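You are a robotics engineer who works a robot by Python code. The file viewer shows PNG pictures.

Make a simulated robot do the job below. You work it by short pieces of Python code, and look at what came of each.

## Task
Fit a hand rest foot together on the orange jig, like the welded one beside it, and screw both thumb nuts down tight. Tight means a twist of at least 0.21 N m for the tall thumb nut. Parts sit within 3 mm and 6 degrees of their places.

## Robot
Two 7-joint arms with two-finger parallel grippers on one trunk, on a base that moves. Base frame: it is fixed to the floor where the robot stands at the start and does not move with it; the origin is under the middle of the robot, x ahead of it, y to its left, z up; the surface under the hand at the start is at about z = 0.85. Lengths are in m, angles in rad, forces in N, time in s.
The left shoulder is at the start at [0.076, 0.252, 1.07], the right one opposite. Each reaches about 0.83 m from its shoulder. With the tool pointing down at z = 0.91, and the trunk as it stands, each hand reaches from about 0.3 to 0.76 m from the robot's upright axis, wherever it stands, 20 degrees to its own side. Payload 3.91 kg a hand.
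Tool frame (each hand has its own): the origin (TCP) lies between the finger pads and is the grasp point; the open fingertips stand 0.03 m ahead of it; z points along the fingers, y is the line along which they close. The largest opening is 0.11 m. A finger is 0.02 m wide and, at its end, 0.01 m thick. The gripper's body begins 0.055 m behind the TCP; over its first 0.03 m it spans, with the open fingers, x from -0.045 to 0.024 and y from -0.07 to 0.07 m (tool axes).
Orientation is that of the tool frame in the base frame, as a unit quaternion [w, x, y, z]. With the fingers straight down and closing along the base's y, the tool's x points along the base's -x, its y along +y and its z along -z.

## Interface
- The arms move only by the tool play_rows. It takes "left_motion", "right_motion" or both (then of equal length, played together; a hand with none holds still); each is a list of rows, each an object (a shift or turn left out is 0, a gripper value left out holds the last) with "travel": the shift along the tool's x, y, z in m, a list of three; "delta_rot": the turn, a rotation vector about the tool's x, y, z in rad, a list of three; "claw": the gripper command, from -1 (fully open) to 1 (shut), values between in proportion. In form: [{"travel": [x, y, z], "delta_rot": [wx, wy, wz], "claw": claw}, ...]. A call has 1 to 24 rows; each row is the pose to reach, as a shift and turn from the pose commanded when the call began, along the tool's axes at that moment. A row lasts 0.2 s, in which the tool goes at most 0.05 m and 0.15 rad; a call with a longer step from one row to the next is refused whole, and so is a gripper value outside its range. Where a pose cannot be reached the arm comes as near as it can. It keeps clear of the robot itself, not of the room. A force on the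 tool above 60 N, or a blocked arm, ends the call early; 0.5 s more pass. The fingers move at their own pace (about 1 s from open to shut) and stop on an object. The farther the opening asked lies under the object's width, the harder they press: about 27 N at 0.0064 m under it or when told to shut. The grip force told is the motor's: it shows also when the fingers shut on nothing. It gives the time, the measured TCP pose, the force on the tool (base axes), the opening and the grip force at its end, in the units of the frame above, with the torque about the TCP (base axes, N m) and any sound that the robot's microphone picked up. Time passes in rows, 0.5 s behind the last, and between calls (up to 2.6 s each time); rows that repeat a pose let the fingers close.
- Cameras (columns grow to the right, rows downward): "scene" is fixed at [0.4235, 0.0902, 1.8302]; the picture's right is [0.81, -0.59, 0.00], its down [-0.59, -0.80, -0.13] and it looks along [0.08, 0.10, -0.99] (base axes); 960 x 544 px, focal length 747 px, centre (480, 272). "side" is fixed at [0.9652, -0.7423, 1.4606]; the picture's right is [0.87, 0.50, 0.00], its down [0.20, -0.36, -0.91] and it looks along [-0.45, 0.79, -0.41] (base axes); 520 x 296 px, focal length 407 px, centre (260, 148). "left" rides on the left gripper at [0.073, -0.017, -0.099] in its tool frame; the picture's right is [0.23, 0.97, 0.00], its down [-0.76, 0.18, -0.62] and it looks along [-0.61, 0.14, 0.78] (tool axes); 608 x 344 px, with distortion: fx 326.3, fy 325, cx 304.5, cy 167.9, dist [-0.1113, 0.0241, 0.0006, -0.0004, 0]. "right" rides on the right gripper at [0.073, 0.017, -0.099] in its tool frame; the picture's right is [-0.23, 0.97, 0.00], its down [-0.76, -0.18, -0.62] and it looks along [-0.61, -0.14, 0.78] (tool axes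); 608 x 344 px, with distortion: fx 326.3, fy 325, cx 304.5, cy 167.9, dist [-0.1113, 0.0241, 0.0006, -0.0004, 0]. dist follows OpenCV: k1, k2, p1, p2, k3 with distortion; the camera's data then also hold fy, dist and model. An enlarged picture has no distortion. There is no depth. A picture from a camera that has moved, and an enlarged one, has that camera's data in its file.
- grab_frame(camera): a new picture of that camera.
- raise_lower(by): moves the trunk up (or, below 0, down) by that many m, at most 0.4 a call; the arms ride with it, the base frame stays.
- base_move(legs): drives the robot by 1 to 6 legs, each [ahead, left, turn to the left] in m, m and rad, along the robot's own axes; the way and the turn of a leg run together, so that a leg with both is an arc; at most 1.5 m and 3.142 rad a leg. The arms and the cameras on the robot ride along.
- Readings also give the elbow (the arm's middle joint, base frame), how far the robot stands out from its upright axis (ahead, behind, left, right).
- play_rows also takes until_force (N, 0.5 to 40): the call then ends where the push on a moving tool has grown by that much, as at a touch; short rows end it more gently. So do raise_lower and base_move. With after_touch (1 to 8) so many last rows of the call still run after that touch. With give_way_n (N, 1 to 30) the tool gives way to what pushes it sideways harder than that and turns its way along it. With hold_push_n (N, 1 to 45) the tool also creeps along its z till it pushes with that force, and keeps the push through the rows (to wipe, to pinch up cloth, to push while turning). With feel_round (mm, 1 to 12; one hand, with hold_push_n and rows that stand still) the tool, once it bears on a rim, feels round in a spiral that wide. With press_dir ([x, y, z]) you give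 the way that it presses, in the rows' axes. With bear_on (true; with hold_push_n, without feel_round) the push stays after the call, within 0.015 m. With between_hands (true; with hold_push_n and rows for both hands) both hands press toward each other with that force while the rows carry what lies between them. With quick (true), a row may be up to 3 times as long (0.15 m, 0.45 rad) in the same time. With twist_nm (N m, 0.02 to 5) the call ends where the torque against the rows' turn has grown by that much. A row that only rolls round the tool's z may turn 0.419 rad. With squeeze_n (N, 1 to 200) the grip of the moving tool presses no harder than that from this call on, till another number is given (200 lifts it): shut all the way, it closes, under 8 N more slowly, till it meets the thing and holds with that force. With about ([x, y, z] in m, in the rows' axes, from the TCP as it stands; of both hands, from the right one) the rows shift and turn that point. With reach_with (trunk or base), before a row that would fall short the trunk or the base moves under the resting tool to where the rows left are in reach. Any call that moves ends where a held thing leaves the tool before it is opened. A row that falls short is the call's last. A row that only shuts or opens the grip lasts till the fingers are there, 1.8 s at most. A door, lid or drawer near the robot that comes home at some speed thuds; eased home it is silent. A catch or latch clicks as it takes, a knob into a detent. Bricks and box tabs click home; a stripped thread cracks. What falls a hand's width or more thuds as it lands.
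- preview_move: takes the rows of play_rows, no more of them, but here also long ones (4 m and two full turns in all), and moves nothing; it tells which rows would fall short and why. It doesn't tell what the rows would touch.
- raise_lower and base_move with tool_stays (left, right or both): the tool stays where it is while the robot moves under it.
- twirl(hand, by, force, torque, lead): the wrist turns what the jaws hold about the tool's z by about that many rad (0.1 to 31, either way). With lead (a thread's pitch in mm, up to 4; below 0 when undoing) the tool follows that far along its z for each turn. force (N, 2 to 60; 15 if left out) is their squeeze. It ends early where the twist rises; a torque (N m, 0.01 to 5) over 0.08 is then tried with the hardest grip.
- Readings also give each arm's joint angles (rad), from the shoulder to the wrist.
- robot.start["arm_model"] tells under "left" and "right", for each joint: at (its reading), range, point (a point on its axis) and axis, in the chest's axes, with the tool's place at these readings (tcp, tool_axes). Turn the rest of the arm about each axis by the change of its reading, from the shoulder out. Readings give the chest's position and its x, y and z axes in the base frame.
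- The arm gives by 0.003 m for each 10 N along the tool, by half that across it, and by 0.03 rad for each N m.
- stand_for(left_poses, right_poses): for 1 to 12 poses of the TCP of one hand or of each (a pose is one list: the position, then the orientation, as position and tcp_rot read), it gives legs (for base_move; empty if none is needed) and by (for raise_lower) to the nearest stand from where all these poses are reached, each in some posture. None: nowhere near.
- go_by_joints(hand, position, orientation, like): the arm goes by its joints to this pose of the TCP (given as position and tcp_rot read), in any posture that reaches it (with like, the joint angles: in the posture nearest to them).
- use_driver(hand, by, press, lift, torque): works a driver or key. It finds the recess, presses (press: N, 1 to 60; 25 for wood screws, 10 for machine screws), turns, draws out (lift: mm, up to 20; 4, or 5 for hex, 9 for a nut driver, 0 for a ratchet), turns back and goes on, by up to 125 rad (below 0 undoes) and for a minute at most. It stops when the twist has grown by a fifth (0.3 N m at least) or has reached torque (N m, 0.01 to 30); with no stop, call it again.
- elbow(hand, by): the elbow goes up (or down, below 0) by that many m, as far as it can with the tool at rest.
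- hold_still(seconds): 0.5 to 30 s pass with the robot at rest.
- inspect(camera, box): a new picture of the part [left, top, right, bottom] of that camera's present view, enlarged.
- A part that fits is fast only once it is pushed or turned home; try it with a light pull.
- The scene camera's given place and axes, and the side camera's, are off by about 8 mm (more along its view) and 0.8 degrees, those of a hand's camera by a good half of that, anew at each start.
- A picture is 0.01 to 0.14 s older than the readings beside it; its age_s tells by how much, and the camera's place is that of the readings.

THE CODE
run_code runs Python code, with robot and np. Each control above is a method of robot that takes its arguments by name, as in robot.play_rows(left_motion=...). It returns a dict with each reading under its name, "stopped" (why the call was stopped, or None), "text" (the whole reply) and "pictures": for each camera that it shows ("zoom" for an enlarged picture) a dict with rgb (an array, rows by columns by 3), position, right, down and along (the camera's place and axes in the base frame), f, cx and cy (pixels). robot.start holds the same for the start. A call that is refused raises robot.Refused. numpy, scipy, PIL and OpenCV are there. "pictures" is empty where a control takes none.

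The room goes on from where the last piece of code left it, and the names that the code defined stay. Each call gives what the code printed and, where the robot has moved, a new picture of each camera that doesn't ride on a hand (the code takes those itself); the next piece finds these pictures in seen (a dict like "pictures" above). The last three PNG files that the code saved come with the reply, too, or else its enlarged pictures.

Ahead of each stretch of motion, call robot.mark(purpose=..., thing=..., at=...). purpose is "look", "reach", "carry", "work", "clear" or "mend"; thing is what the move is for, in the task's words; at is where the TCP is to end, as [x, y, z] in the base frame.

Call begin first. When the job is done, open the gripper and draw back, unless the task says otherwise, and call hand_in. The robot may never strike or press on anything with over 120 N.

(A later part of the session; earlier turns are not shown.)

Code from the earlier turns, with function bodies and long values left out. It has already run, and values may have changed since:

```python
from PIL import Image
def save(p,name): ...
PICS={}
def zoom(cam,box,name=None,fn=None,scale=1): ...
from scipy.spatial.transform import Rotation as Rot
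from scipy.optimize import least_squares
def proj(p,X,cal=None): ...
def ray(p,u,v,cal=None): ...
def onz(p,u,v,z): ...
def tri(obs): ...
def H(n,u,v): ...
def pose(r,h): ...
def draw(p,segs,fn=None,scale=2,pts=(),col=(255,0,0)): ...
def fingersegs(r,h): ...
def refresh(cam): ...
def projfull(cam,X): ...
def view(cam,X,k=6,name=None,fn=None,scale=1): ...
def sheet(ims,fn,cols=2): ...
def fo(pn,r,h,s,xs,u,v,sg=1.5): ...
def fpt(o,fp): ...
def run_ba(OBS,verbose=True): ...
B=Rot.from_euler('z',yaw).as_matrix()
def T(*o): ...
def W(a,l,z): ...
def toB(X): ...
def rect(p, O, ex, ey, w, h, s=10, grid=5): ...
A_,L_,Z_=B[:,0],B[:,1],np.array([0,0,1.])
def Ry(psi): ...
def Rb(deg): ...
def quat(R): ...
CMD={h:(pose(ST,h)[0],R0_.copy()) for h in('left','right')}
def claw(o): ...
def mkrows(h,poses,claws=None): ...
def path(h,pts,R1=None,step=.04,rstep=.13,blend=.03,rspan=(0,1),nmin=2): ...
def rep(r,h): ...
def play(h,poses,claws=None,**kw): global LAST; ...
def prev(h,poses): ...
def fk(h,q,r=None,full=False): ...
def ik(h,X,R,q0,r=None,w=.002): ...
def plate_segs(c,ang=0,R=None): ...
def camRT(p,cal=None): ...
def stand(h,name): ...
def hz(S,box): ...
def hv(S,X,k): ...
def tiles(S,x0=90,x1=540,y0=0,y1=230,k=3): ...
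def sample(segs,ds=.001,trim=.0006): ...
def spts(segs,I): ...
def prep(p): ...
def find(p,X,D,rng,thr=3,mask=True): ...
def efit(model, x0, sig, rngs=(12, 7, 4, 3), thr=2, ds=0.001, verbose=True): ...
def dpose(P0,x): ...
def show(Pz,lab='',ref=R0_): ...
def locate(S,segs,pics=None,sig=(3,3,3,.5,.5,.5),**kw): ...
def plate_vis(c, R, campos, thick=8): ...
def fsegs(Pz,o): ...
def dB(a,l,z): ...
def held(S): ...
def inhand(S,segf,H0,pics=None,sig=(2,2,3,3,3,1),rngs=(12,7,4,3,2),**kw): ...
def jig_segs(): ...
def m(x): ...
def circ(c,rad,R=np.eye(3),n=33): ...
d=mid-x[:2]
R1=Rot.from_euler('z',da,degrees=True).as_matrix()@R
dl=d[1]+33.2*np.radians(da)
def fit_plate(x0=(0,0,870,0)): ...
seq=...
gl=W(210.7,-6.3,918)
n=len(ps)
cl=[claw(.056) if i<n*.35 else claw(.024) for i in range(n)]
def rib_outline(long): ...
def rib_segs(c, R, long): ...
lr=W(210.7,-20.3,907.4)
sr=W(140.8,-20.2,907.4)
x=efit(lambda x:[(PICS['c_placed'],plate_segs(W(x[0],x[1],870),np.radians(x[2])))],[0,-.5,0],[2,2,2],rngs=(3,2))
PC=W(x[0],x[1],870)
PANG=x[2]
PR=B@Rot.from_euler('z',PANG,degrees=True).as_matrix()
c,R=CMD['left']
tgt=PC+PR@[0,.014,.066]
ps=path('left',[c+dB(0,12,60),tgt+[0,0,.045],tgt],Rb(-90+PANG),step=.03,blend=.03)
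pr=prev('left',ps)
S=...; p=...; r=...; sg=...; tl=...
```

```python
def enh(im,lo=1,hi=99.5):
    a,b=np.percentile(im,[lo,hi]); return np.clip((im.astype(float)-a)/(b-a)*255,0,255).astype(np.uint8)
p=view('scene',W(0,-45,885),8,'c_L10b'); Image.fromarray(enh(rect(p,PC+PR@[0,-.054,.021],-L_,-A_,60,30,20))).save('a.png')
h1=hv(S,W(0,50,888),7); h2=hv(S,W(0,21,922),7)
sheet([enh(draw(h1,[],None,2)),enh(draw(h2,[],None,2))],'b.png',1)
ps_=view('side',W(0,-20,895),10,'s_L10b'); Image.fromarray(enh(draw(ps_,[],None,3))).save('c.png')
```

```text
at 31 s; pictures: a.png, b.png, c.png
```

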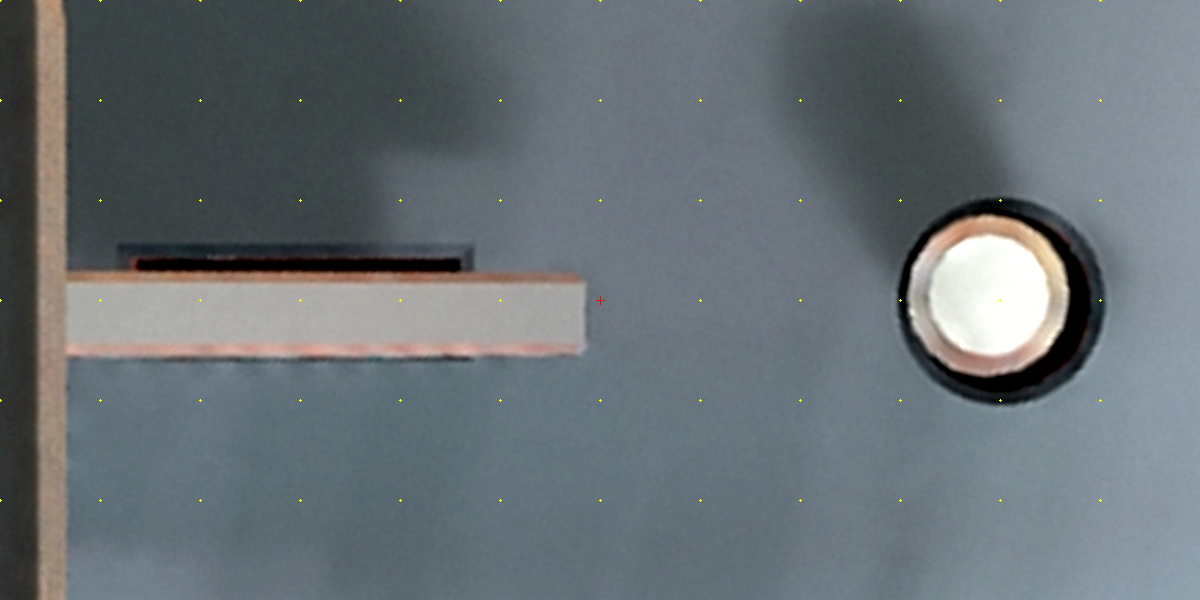

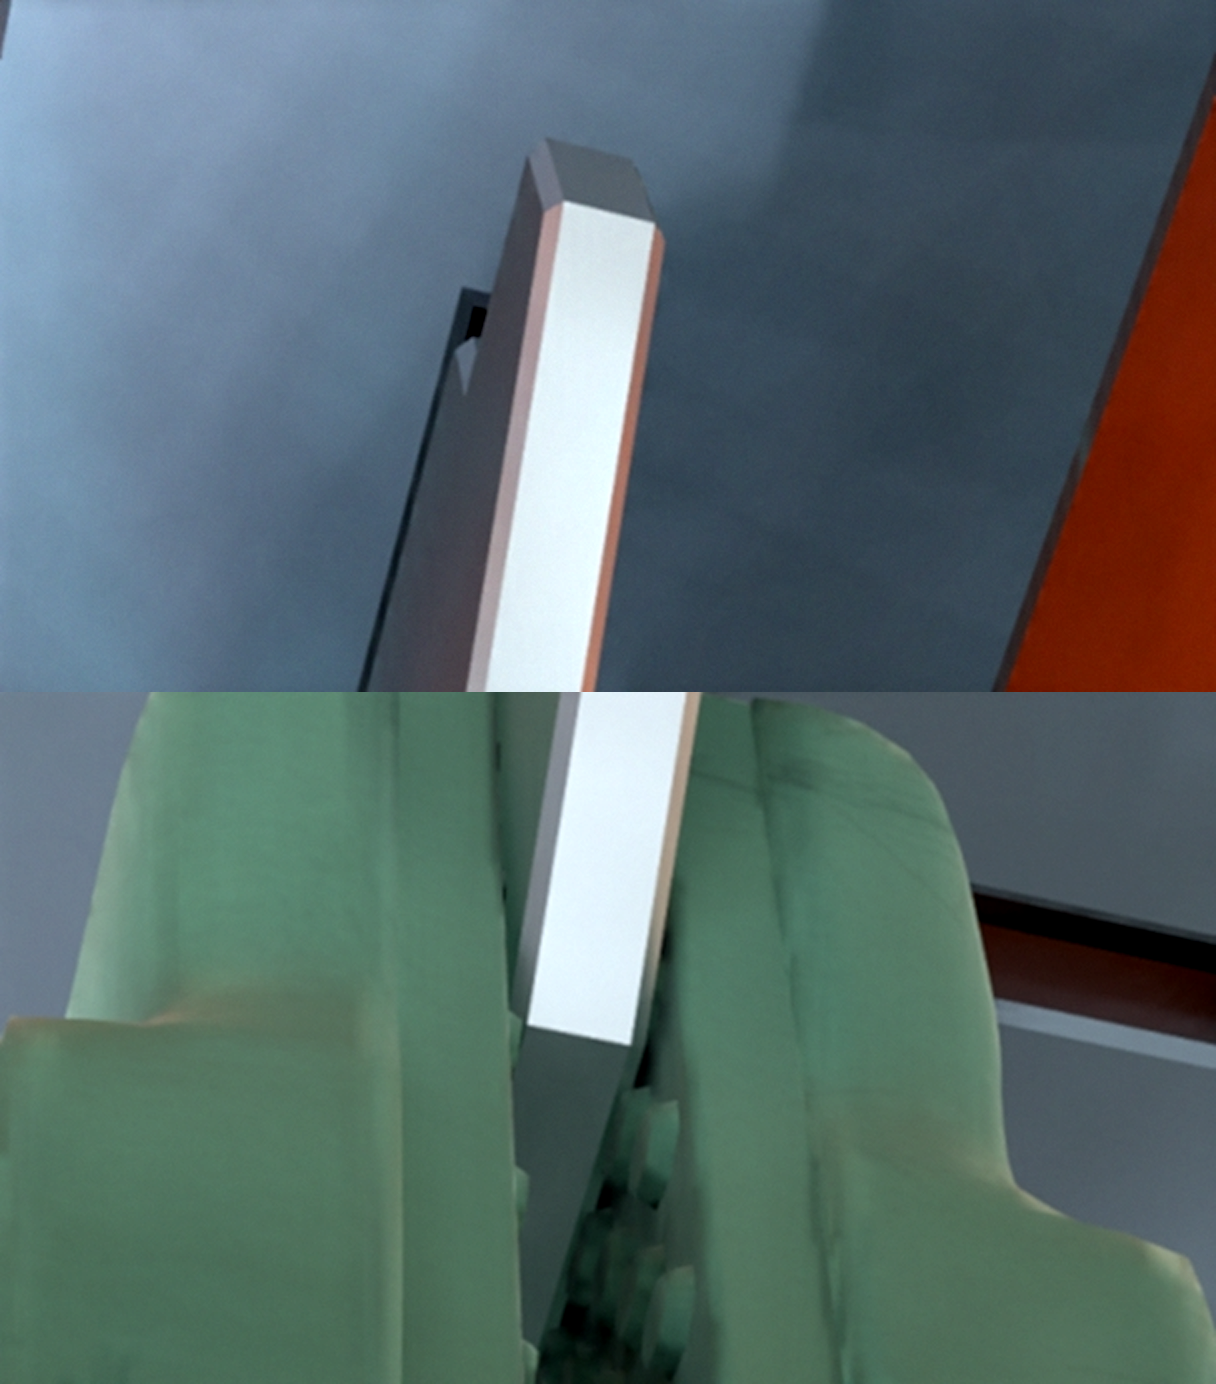

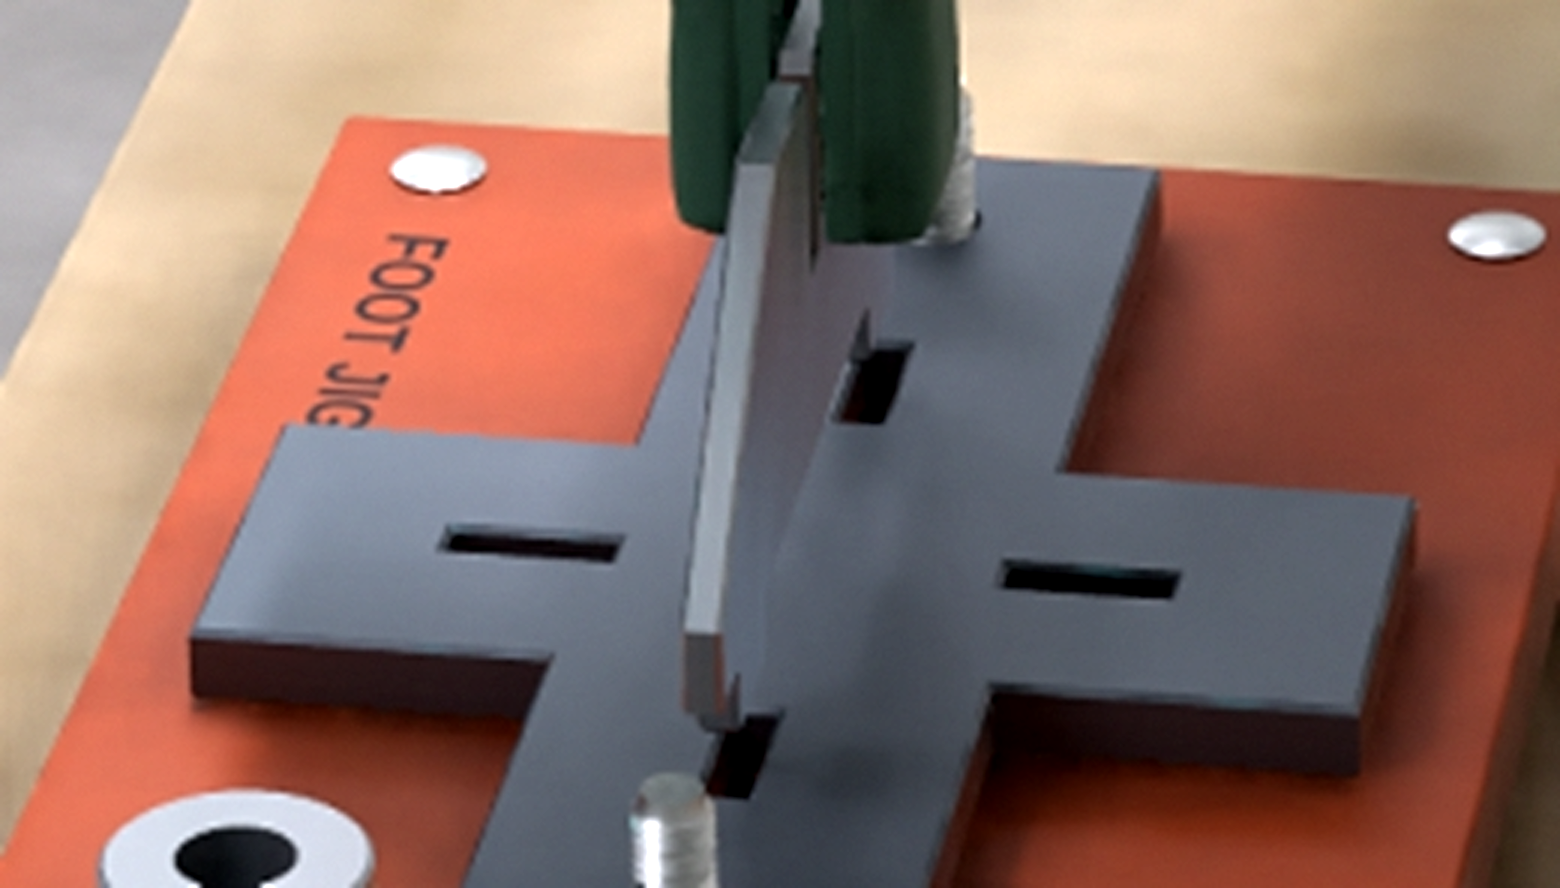

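```python
pcs=PICS['c_L10b']; uvs=proj(pcs,PC+PR@[-.00065,-.05325,.021])
def ribfit(obs,x0,shape,ssig=(.5,1,1,.5),osig=(.3,1,1)):
    def res(x):
        c=PC+PR@x[:3]/1000; R=PR@Rot.from_rotvec(np.radians(x[3:6])).as_matrix(); Lh,sd,hb,tw=x[6:]
        pts={'s':(Lh,sd),'b':(Lh,hb),'t':(tw,0)}; r=[]
        for p,k,s,u,v in obs: r+=list(proj(p,c+R@np.array([0,s*pts[k][0],-pts[k][1]])/1000)-[u,v])
        return np.r_[r,(x[6:]-shape)/ssig,(x[3:6]-x0[3:6])/osig]
    s=least_squares(res,np.r_[x0,shape]); print(s.x.round(2),s.fun.round(1)); return s.x
obs=[(pcs,'s',-1,*uvs),(ps_,'s',-1,704/3,634/3),(ps_,'b',-1,703/3,712/3),(ps_,'t',-1,757/3,164/3),(h1,'s',1,609.5/2,212.5/2),(h1,'b',1,589.5/2,148.5/2),(h2,'t',1,579.5/2,343/2)]
xr=ribfit(obs,np.array([0,0,54,0,0,0.]),np.array([54,32,42,21.]))
Image.fromarray(draw(ps_,plate_segs(PC,R=PR),None,3)).save('c.png'); draw(h1,plate_segs(PC,R=PR),'b.png',2);
```

```text
[-0.7   1.56 54.85 -0.38  0.36  0.4  54.5  32.94 41.55 21.63] [-0.1 -1.1 -1.1 -0.4 -0.4  0.2 -0.4  0.9 -0.  -0.1  0.1 -0.  -0.   0.3  1.   0.9 -0.4  1.3 -1.3  0.4  0.4]
at 31 s; pictures: c.png, b.png
```

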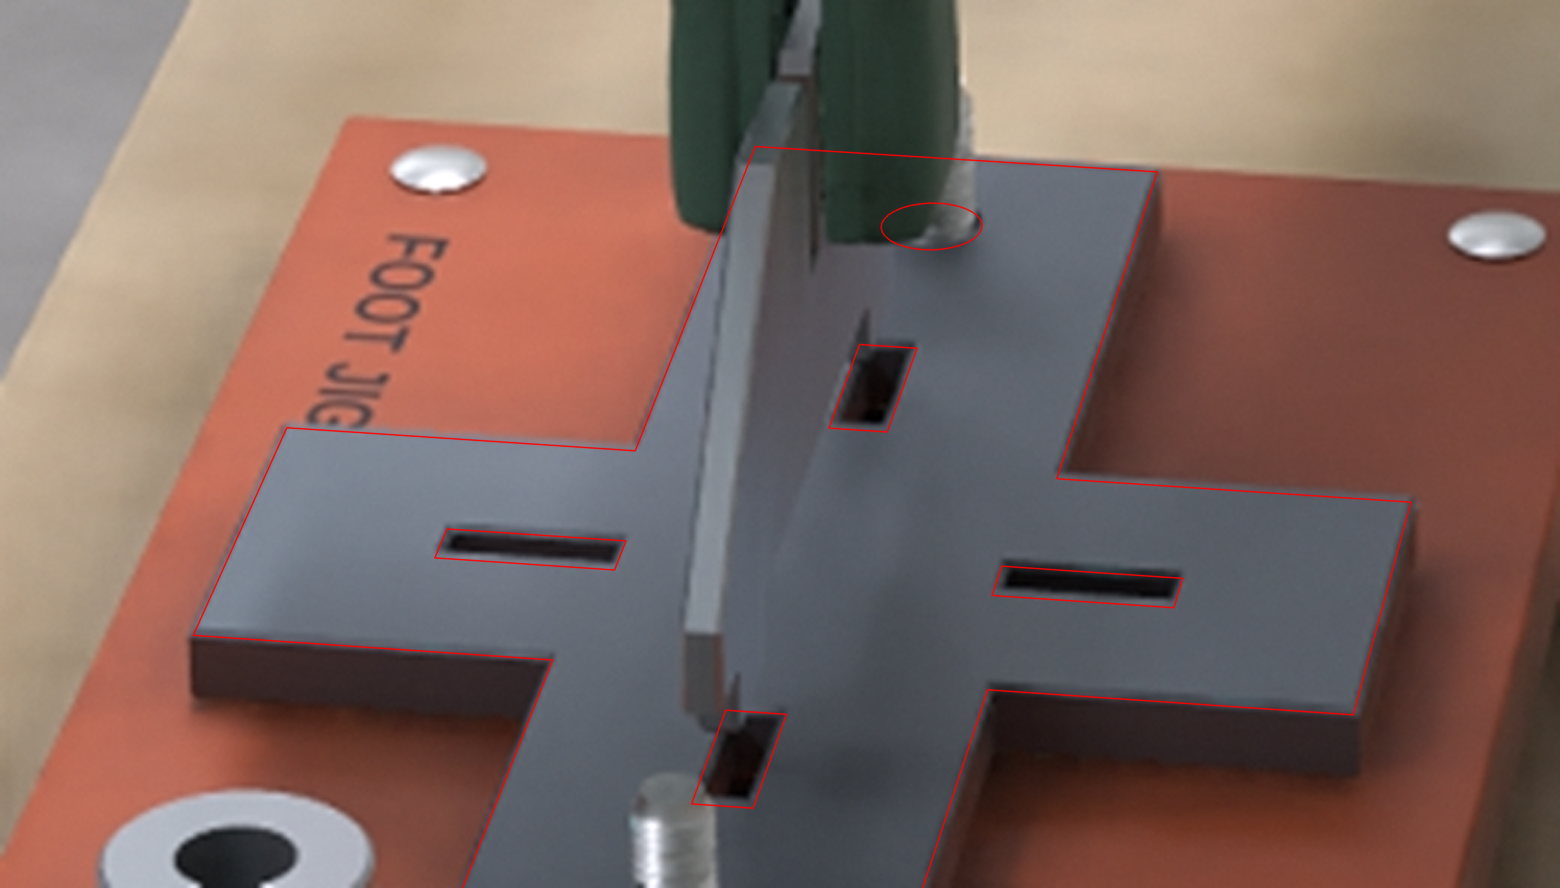

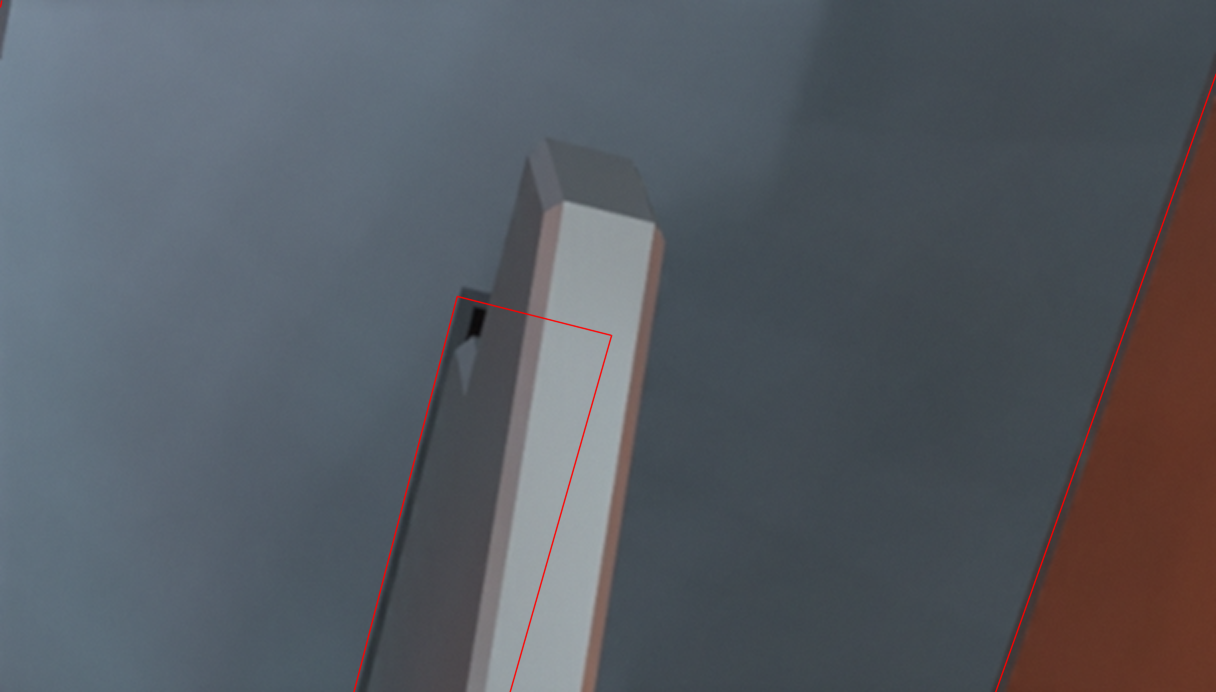

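```python
c,R=CMD['left']; R1=Rot.from_euler('z',-.2,degrees=True).as_matrix()@R; c1=c+dB(.9,-1.0,0)
ps=[(c1+dB(0,0,-z),R1) for z in(1,2.5,4,5.5,7,8.5,10,11.5,13,14.5,16,17)]
r=play('left',ps,until_force=6)
S=stand('left','L11'); tl=tiles(S,y1=200)
locate(S,sg,sig=(3,3,3,.5,.05,.05),rngs=(16,10,6,3)); locate(S,sg,sig=(3,3,3,1,1,1),rngs=(4,3,2),thr=1)
sheet([draw(p,sg,None,1) for p in tl],'a.png',3)
p=view('side',W(0,-20,890),9); draw(p,[],'c.png',2.5);
```

```text
t=33.7 left B=[  0.2  10.5 922.5] cmd=[  0.2  10.5 922.5] yaw,tilt=[-90.41   0.1    0.35] F=[-0.2  0.5  0.5] M=[ 0.01 -0.    0.03] open=0.0034 grip=26.7 q=[-0.59, 2.403, 1.248, 2.231, 1.805, -1.367, 0.215] stopped=stopped in row 12 (left hand): the force on the tool changed by as much as was asked; the commanded pose now lies on the row's line, as far along as the tool got
    {"left joints allow a turn about the tool's z of": [3.142, -2.793], 'stopped in row 12 (left hand)': "the force on the tool changed by as much as was asked; the commanded pose now lies on the row's line, as far along as the tool got"}
fit [ 0.01  2.06  0.74  0.06 -0.01 -0.08] n [61, 100, 46, 86, 127, 71] med px 0.45
tool seen [  0.23  12.6  923.24] yaw,rotL,rotA [-90.49   0.09   0.41]
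cmd [  0.22  10.53 922.5 ] yaw,rotL,rotA [-90.41   0.1    0.35]
read [  0.22  10.53 922.5 ] yaw,rotL,rotA [-90.41   0.1    0.35]
fit [ 0.7   0.03 -0.83 -0.48  0.65 -0.46] n [75, 87, 46, 94, 136, 72] med px 0.26
tool seen [  0.93  12.62 922.41] yaw,rotL,rotA [-90.95   0.74  -0.06]
cmd [  0.22  10.53 922.5 ] yaw,rotL,rotA [-90.41   0.1    0.35]
read [  0.22  10.53 922.5 ] yaw,rotL,rotA [-90.41   0.1    0.35]
at 34 s; pictures: scene, side, a.png, c.png
```

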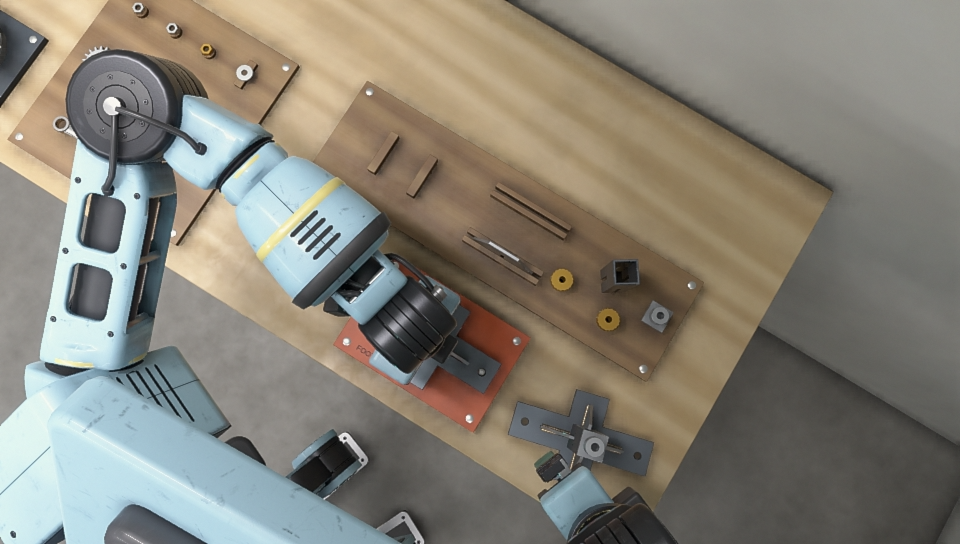

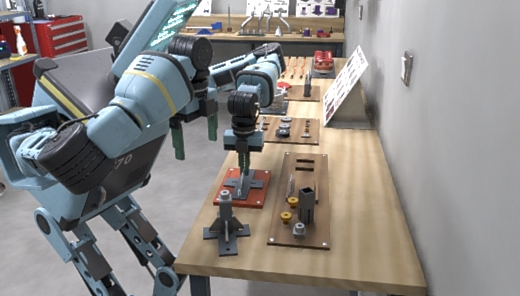

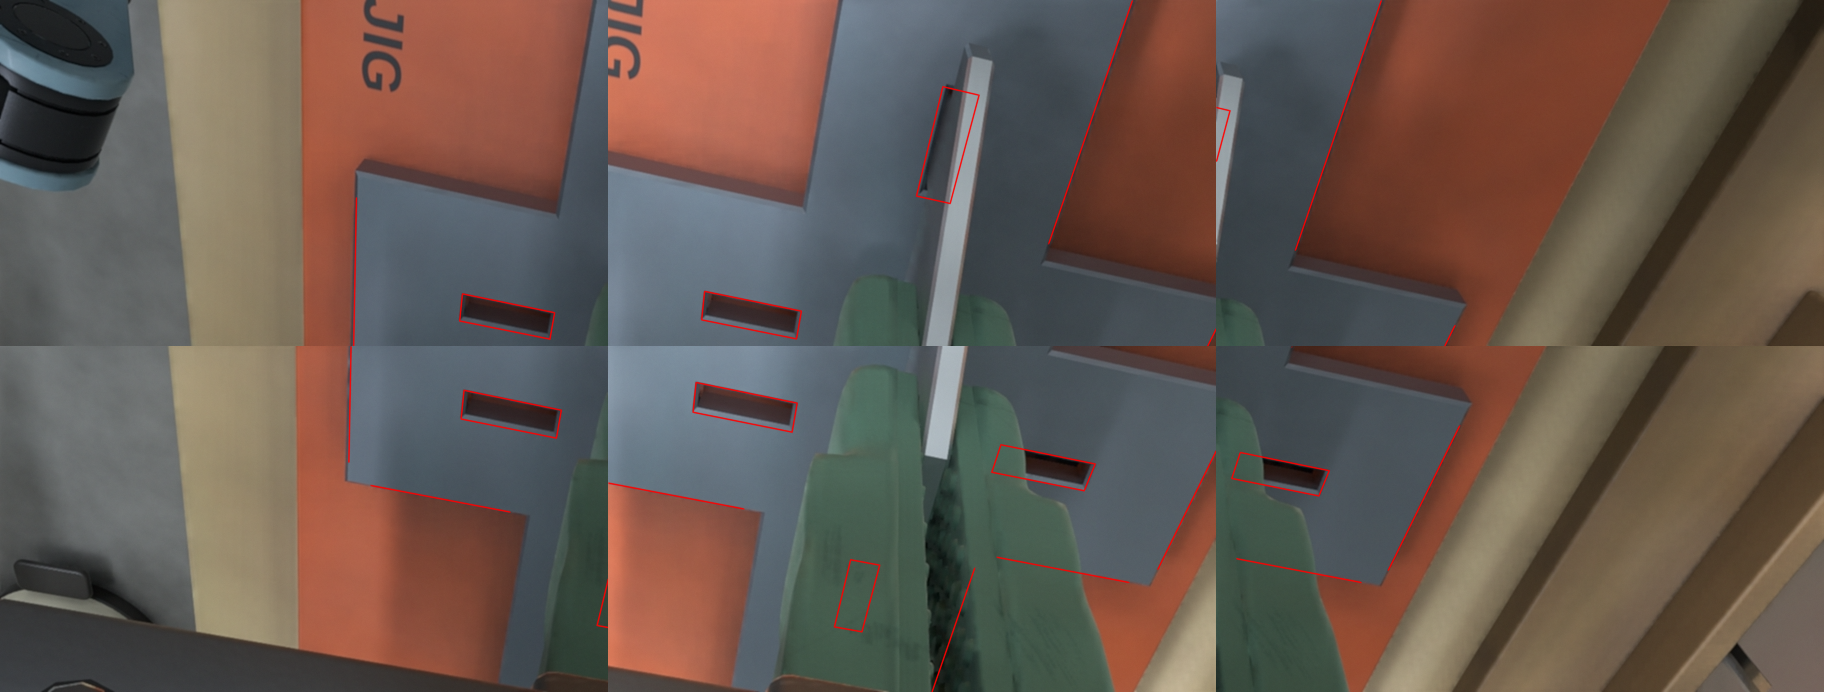

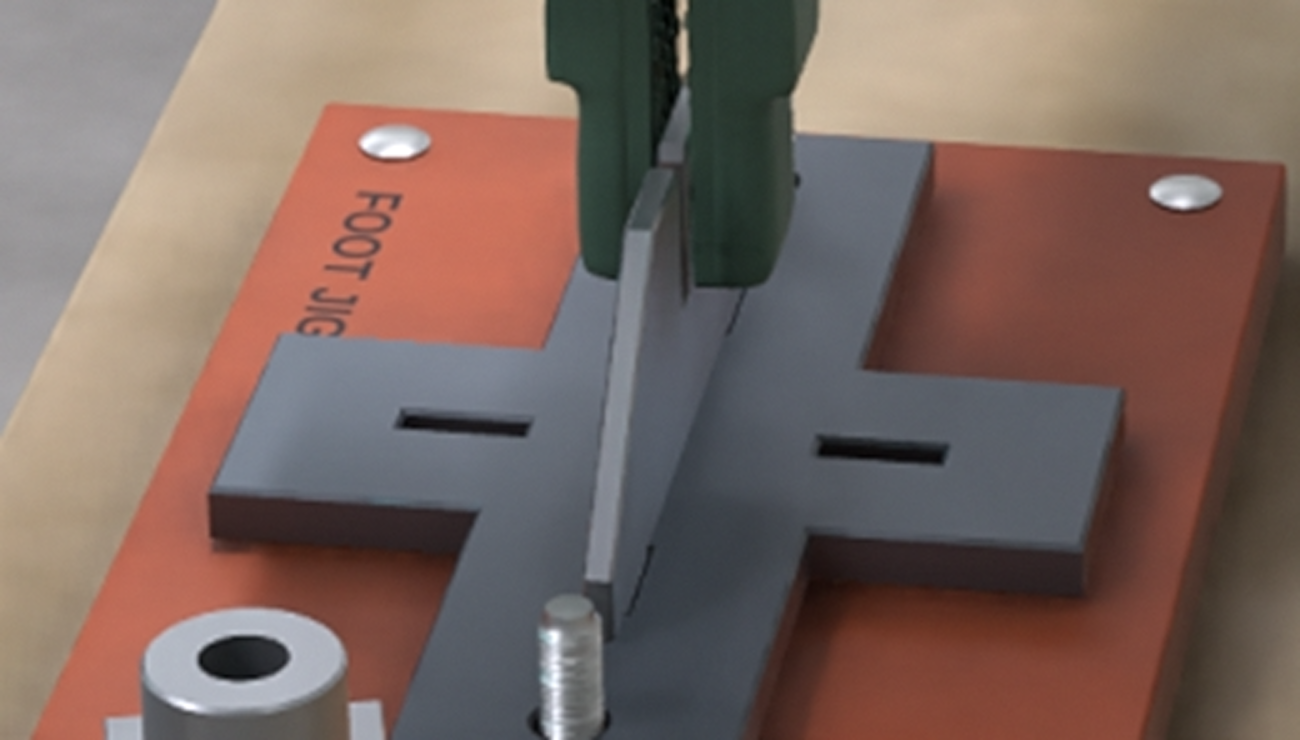

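```python
CMD['left']=(c1+dB(0,0,-13.2),R1); c,R=CMD['left']
robot.mark(purpose='clear',thing='long rib',at=(c+[0,0,.03]).tolist())
r=play('left',[(c,R)],[claw(.022)])
gs=W(141.1,-5,918)
robot.mark(purpose='reach',thing='short rib (notch below)',at=gs.tolist())
ps=path('left',[c+[0,0,.04],gs+[0,0,.043],gs],Rb(-90),step=.032,blend=.022)
print(len(ps)); pr=prev('left',ps); assert 'every row' in pr['text']
r=play('left',ps)
S=stand('left','L12'); tl=tiles(S,x0=200,x1=400,y1=200)
sheet([draw(p,rib_segs(sr,B,0),None,1.5) for p in tl],'a.png',2)
p=view('side',W(70,-10,895),4.5); draw(p,rib_segs(PC+[0,0,.042],PR,1),'b.png',2.5);
p=view('scene',W(0,0,890),6,'c_rib1'); Image.fromarray(rect(p,PC+[0,0,.042],-L_,-A_,130,80,11)).save('c.png')
x=efit(lambda x:[(p,plate_segs(W(x[0],x[1],870),np.radians(x[2])))],[-.24,-.79,0],[2,2,2],rngs=(3,2))
```

```text
t=34.3 left B=[  0.6  12.6 922. ] cmd=[  0.7  12.2 922.8] yaw,tilt=[-90.41   0.1    0.35] F=[-0.4 -0.2  0.3] M=[-0.05 -0.01  0.01] open=0.0215 grip=0.1 q=[-0.59, 2.4, 1.248, 2.234, 1.803, -1.367, 0.216] stopped=None
    {'left_mean force': [0.02, -0.08, -0.28], 'right_mean force': [0.13, 0.06, 0.08], "left joints allow a turn about the tool's z of": [3.142, -2.793]}
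9
every row is in reach
t=36.6 left B=[141.2  -6.3 915.4] cmd=[141.1  -5.  918. ] yaw,tilt=[-89.99   0.09  -0.06] F=[ 0.5  0.2 -0.2] M=[-0.01  0.01 -0.01] open=0.0215 grip=0.1 q=[-0.682, 2.471, 1.229, 1.728, 1.81, -1.403, -0.201] stopped=None
    {"left joints allow a turn about the tool's z of": [2.793, -3.142]}
fit [-0.24 -0.86  0.01] n [747] med px 0.72
at 37 s; pictures: scene, side, a.png, b.png, c.png
```

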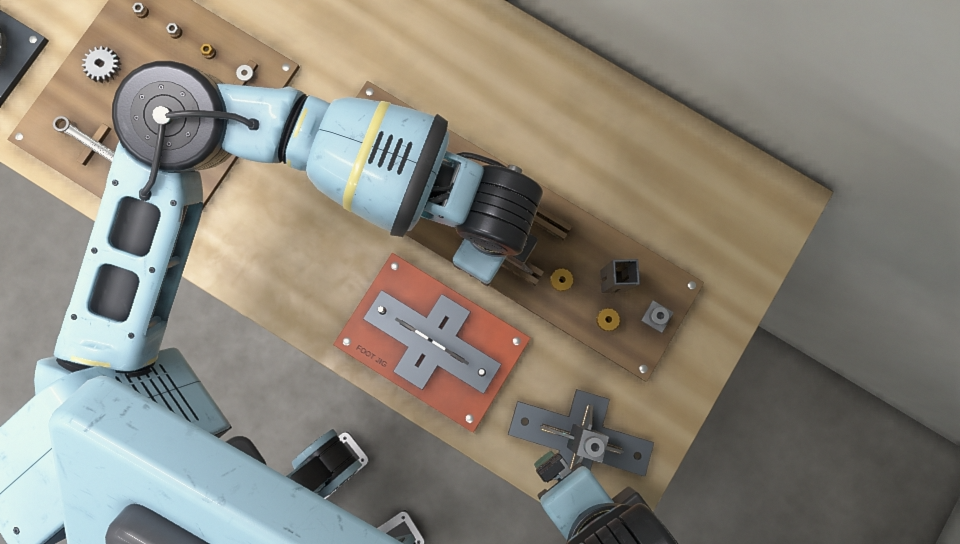

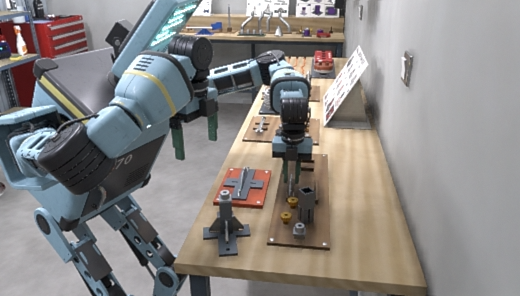

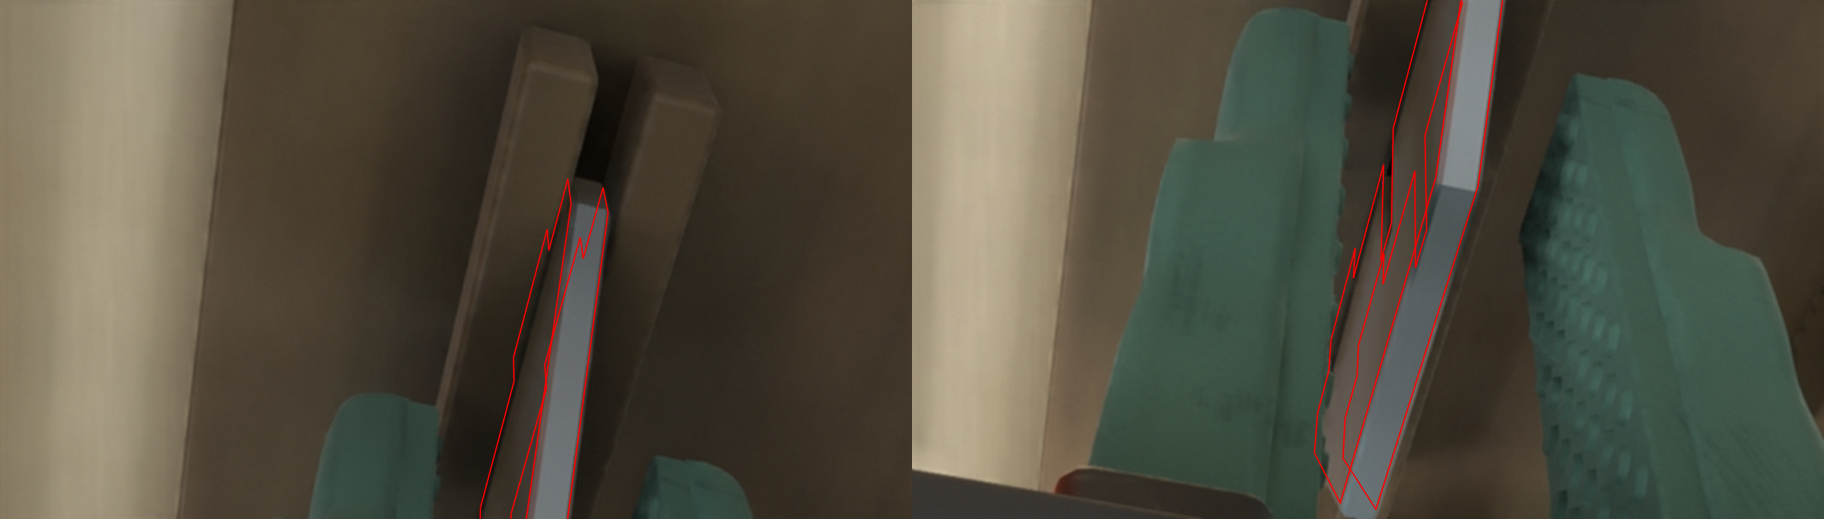

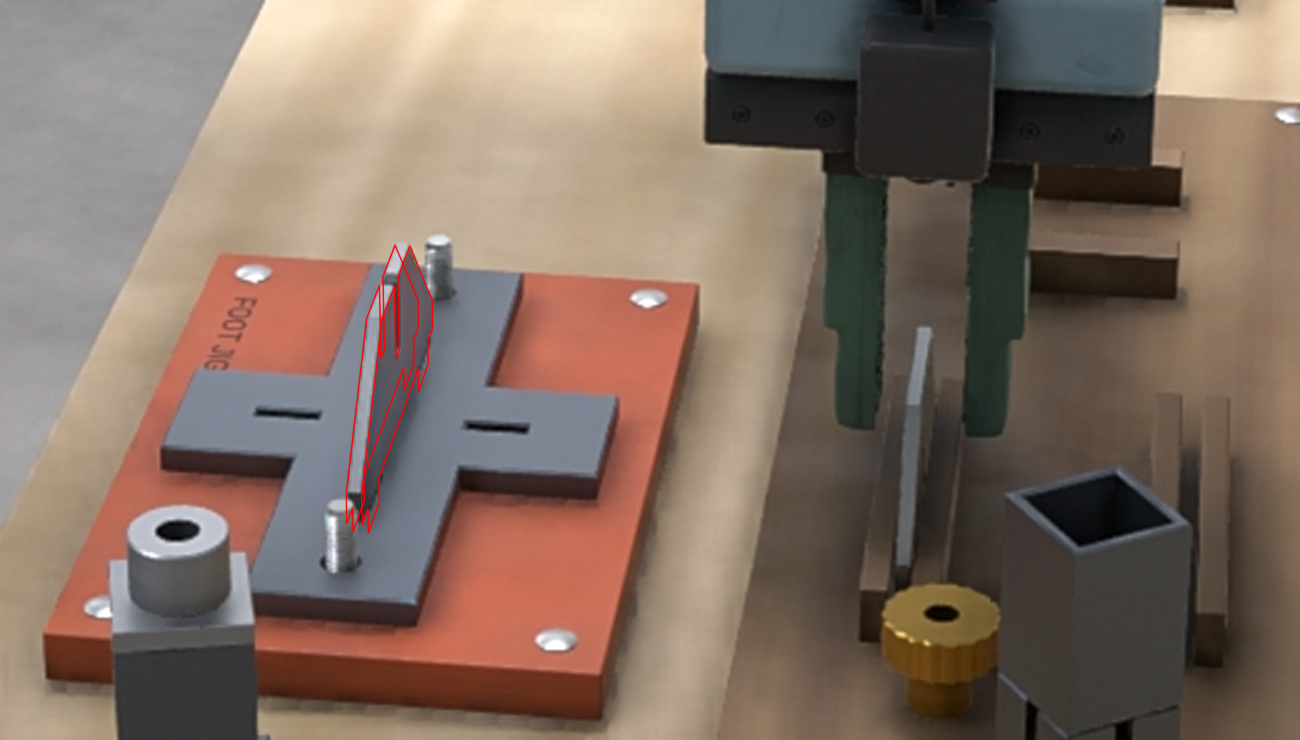

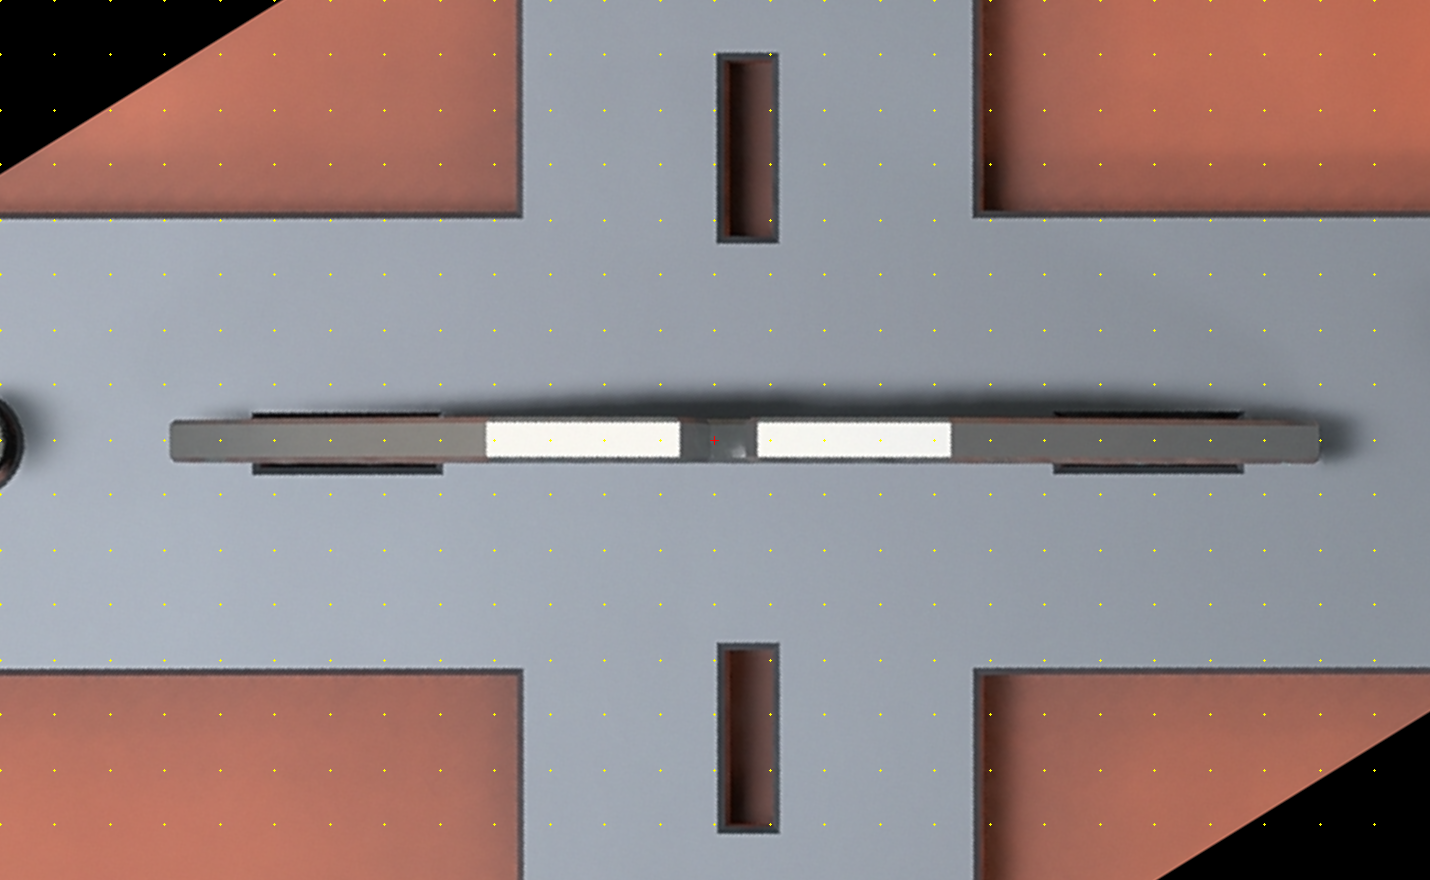

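```python
r=play('left',[CMD['left']],[1]); assert .001<r['left_opening']<.006 and not r['stopped']
c,R=CMD['left']; HELD=(R.T@(sr+dB(.3,0,0)-c),R.T@B)
tgt=PC+PR@[-.0152,-.0008,.100]
robot.mark(purpose='carry',thing='short rib across the long rib, into the base plate',at=(tgt-[0,0,.047]).tolist())
ps=path('left',[c+dB(0,0,70),tgt+[0,0,.018],tgt],Rb(PANG),step=.03,rstep=.14,blend=.03,rspan=(.13,.9))
print(len(ps)); pr=prev('left',ps); assert 'every row' in pr['text']
r=play('left',ps)
S=stand('left','L13'); tl=tiles(S,y1=200)
sg=plate_vis(PC,PR,camRT(tl[0])[1])
locate(S,sg,sig=(3,3,3,.5,.05,.05),rngs=(8,5,3)); locate(S,sg,sig=(3,3,3,1,.2,.2),rngs=(4,3,2),thr=1)
hc,hR=held(S); show((hc,hR),'rib',np.eye(3))
sheet([draw(p,sg,None,1) for p in tl],'a.png',3)
ps_=view('side',W(0,0,920),6); draw(ps_,[],'b.png',3)
p=view('scene',W(0,0,885),5,'c_L13'); draw(p,[],'c.png',1);
```

```text
t=37.1 left B=[141.1  -6.4 915.3] cmd=[141.1  -5.  918. ] yaw,tilt=[-89.99   0.19  -0.13] F=[-1.1 -0.9  0. ] M=[-0.03  0.01 -0.03] open=0.0037 grip=27.6 q=[-0.682, 2.471, 1.229, 1.728, 1.81, -1.403, -0.201] stopped=None
    {'left_mean force': [0.0, -0.18, -0.32], 'right_mean force': [-0.4, 0.44, -0.02], "left joints allow a turn about the tool's z of": [2.793, -3.142]}
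20
every row is in reach
t=41.4 left B=[-15.8  -3.1 970.1] cmd=[-15.4  -1.6 970. ] yaw,tilt=[-0.28  0.2   0.16] F=[-0.2  0.1 -1.3] M=[ 0.02  0.   -0.04] open=0.0037 grip=27.2 q=[-0.351, 2.491, 1.147, 2.208, 2.011, -1.292, 1.752] stopped=None
    {"left joints allow a turn about the tool's z of": [4.887, -1.222]}
fit [ 0.13 -0.54 -1.43  0.12 -0.02 -0.11] n [144, 168, 100, 63, 125, 137] med px 0.28
tool seen [-15.3   -2.13 968.57] yaw,rotL,rotA [-0.39  0.19  0.27]
cmd [-15.44  -1.59 970.  ] yaw,rotL,rotA [ 0.  0. -0.]
read [-15.83  -3.12 970.1 ] yaw,rotL,rotA [-0.28  0.2   0.16]
fit [-0.6   0.19 -0.06 -0.09 -0.32 -0.09] n [143, 170, 87, 63, 122, 136] med px 0.25
tool seen [-15.9   -1.93 968.51] yaw,rotL,rotA [-0.48 -0.13  0.18]
cmd [-15.44  -1.59 970.  ] yaw,rotL,rotA [ 0.  0. -0.]
read [-15.83  -3.12 970.1 ] yaw,rotL,rotA [-0.28  0.2   0.16]
rib [ -0.68  -2.03 957.95] yaw,rotL,rotA [89.52 -0.13  0.18]
at 41 s; pictures: scene, side, a.png, b.png, c.png
```

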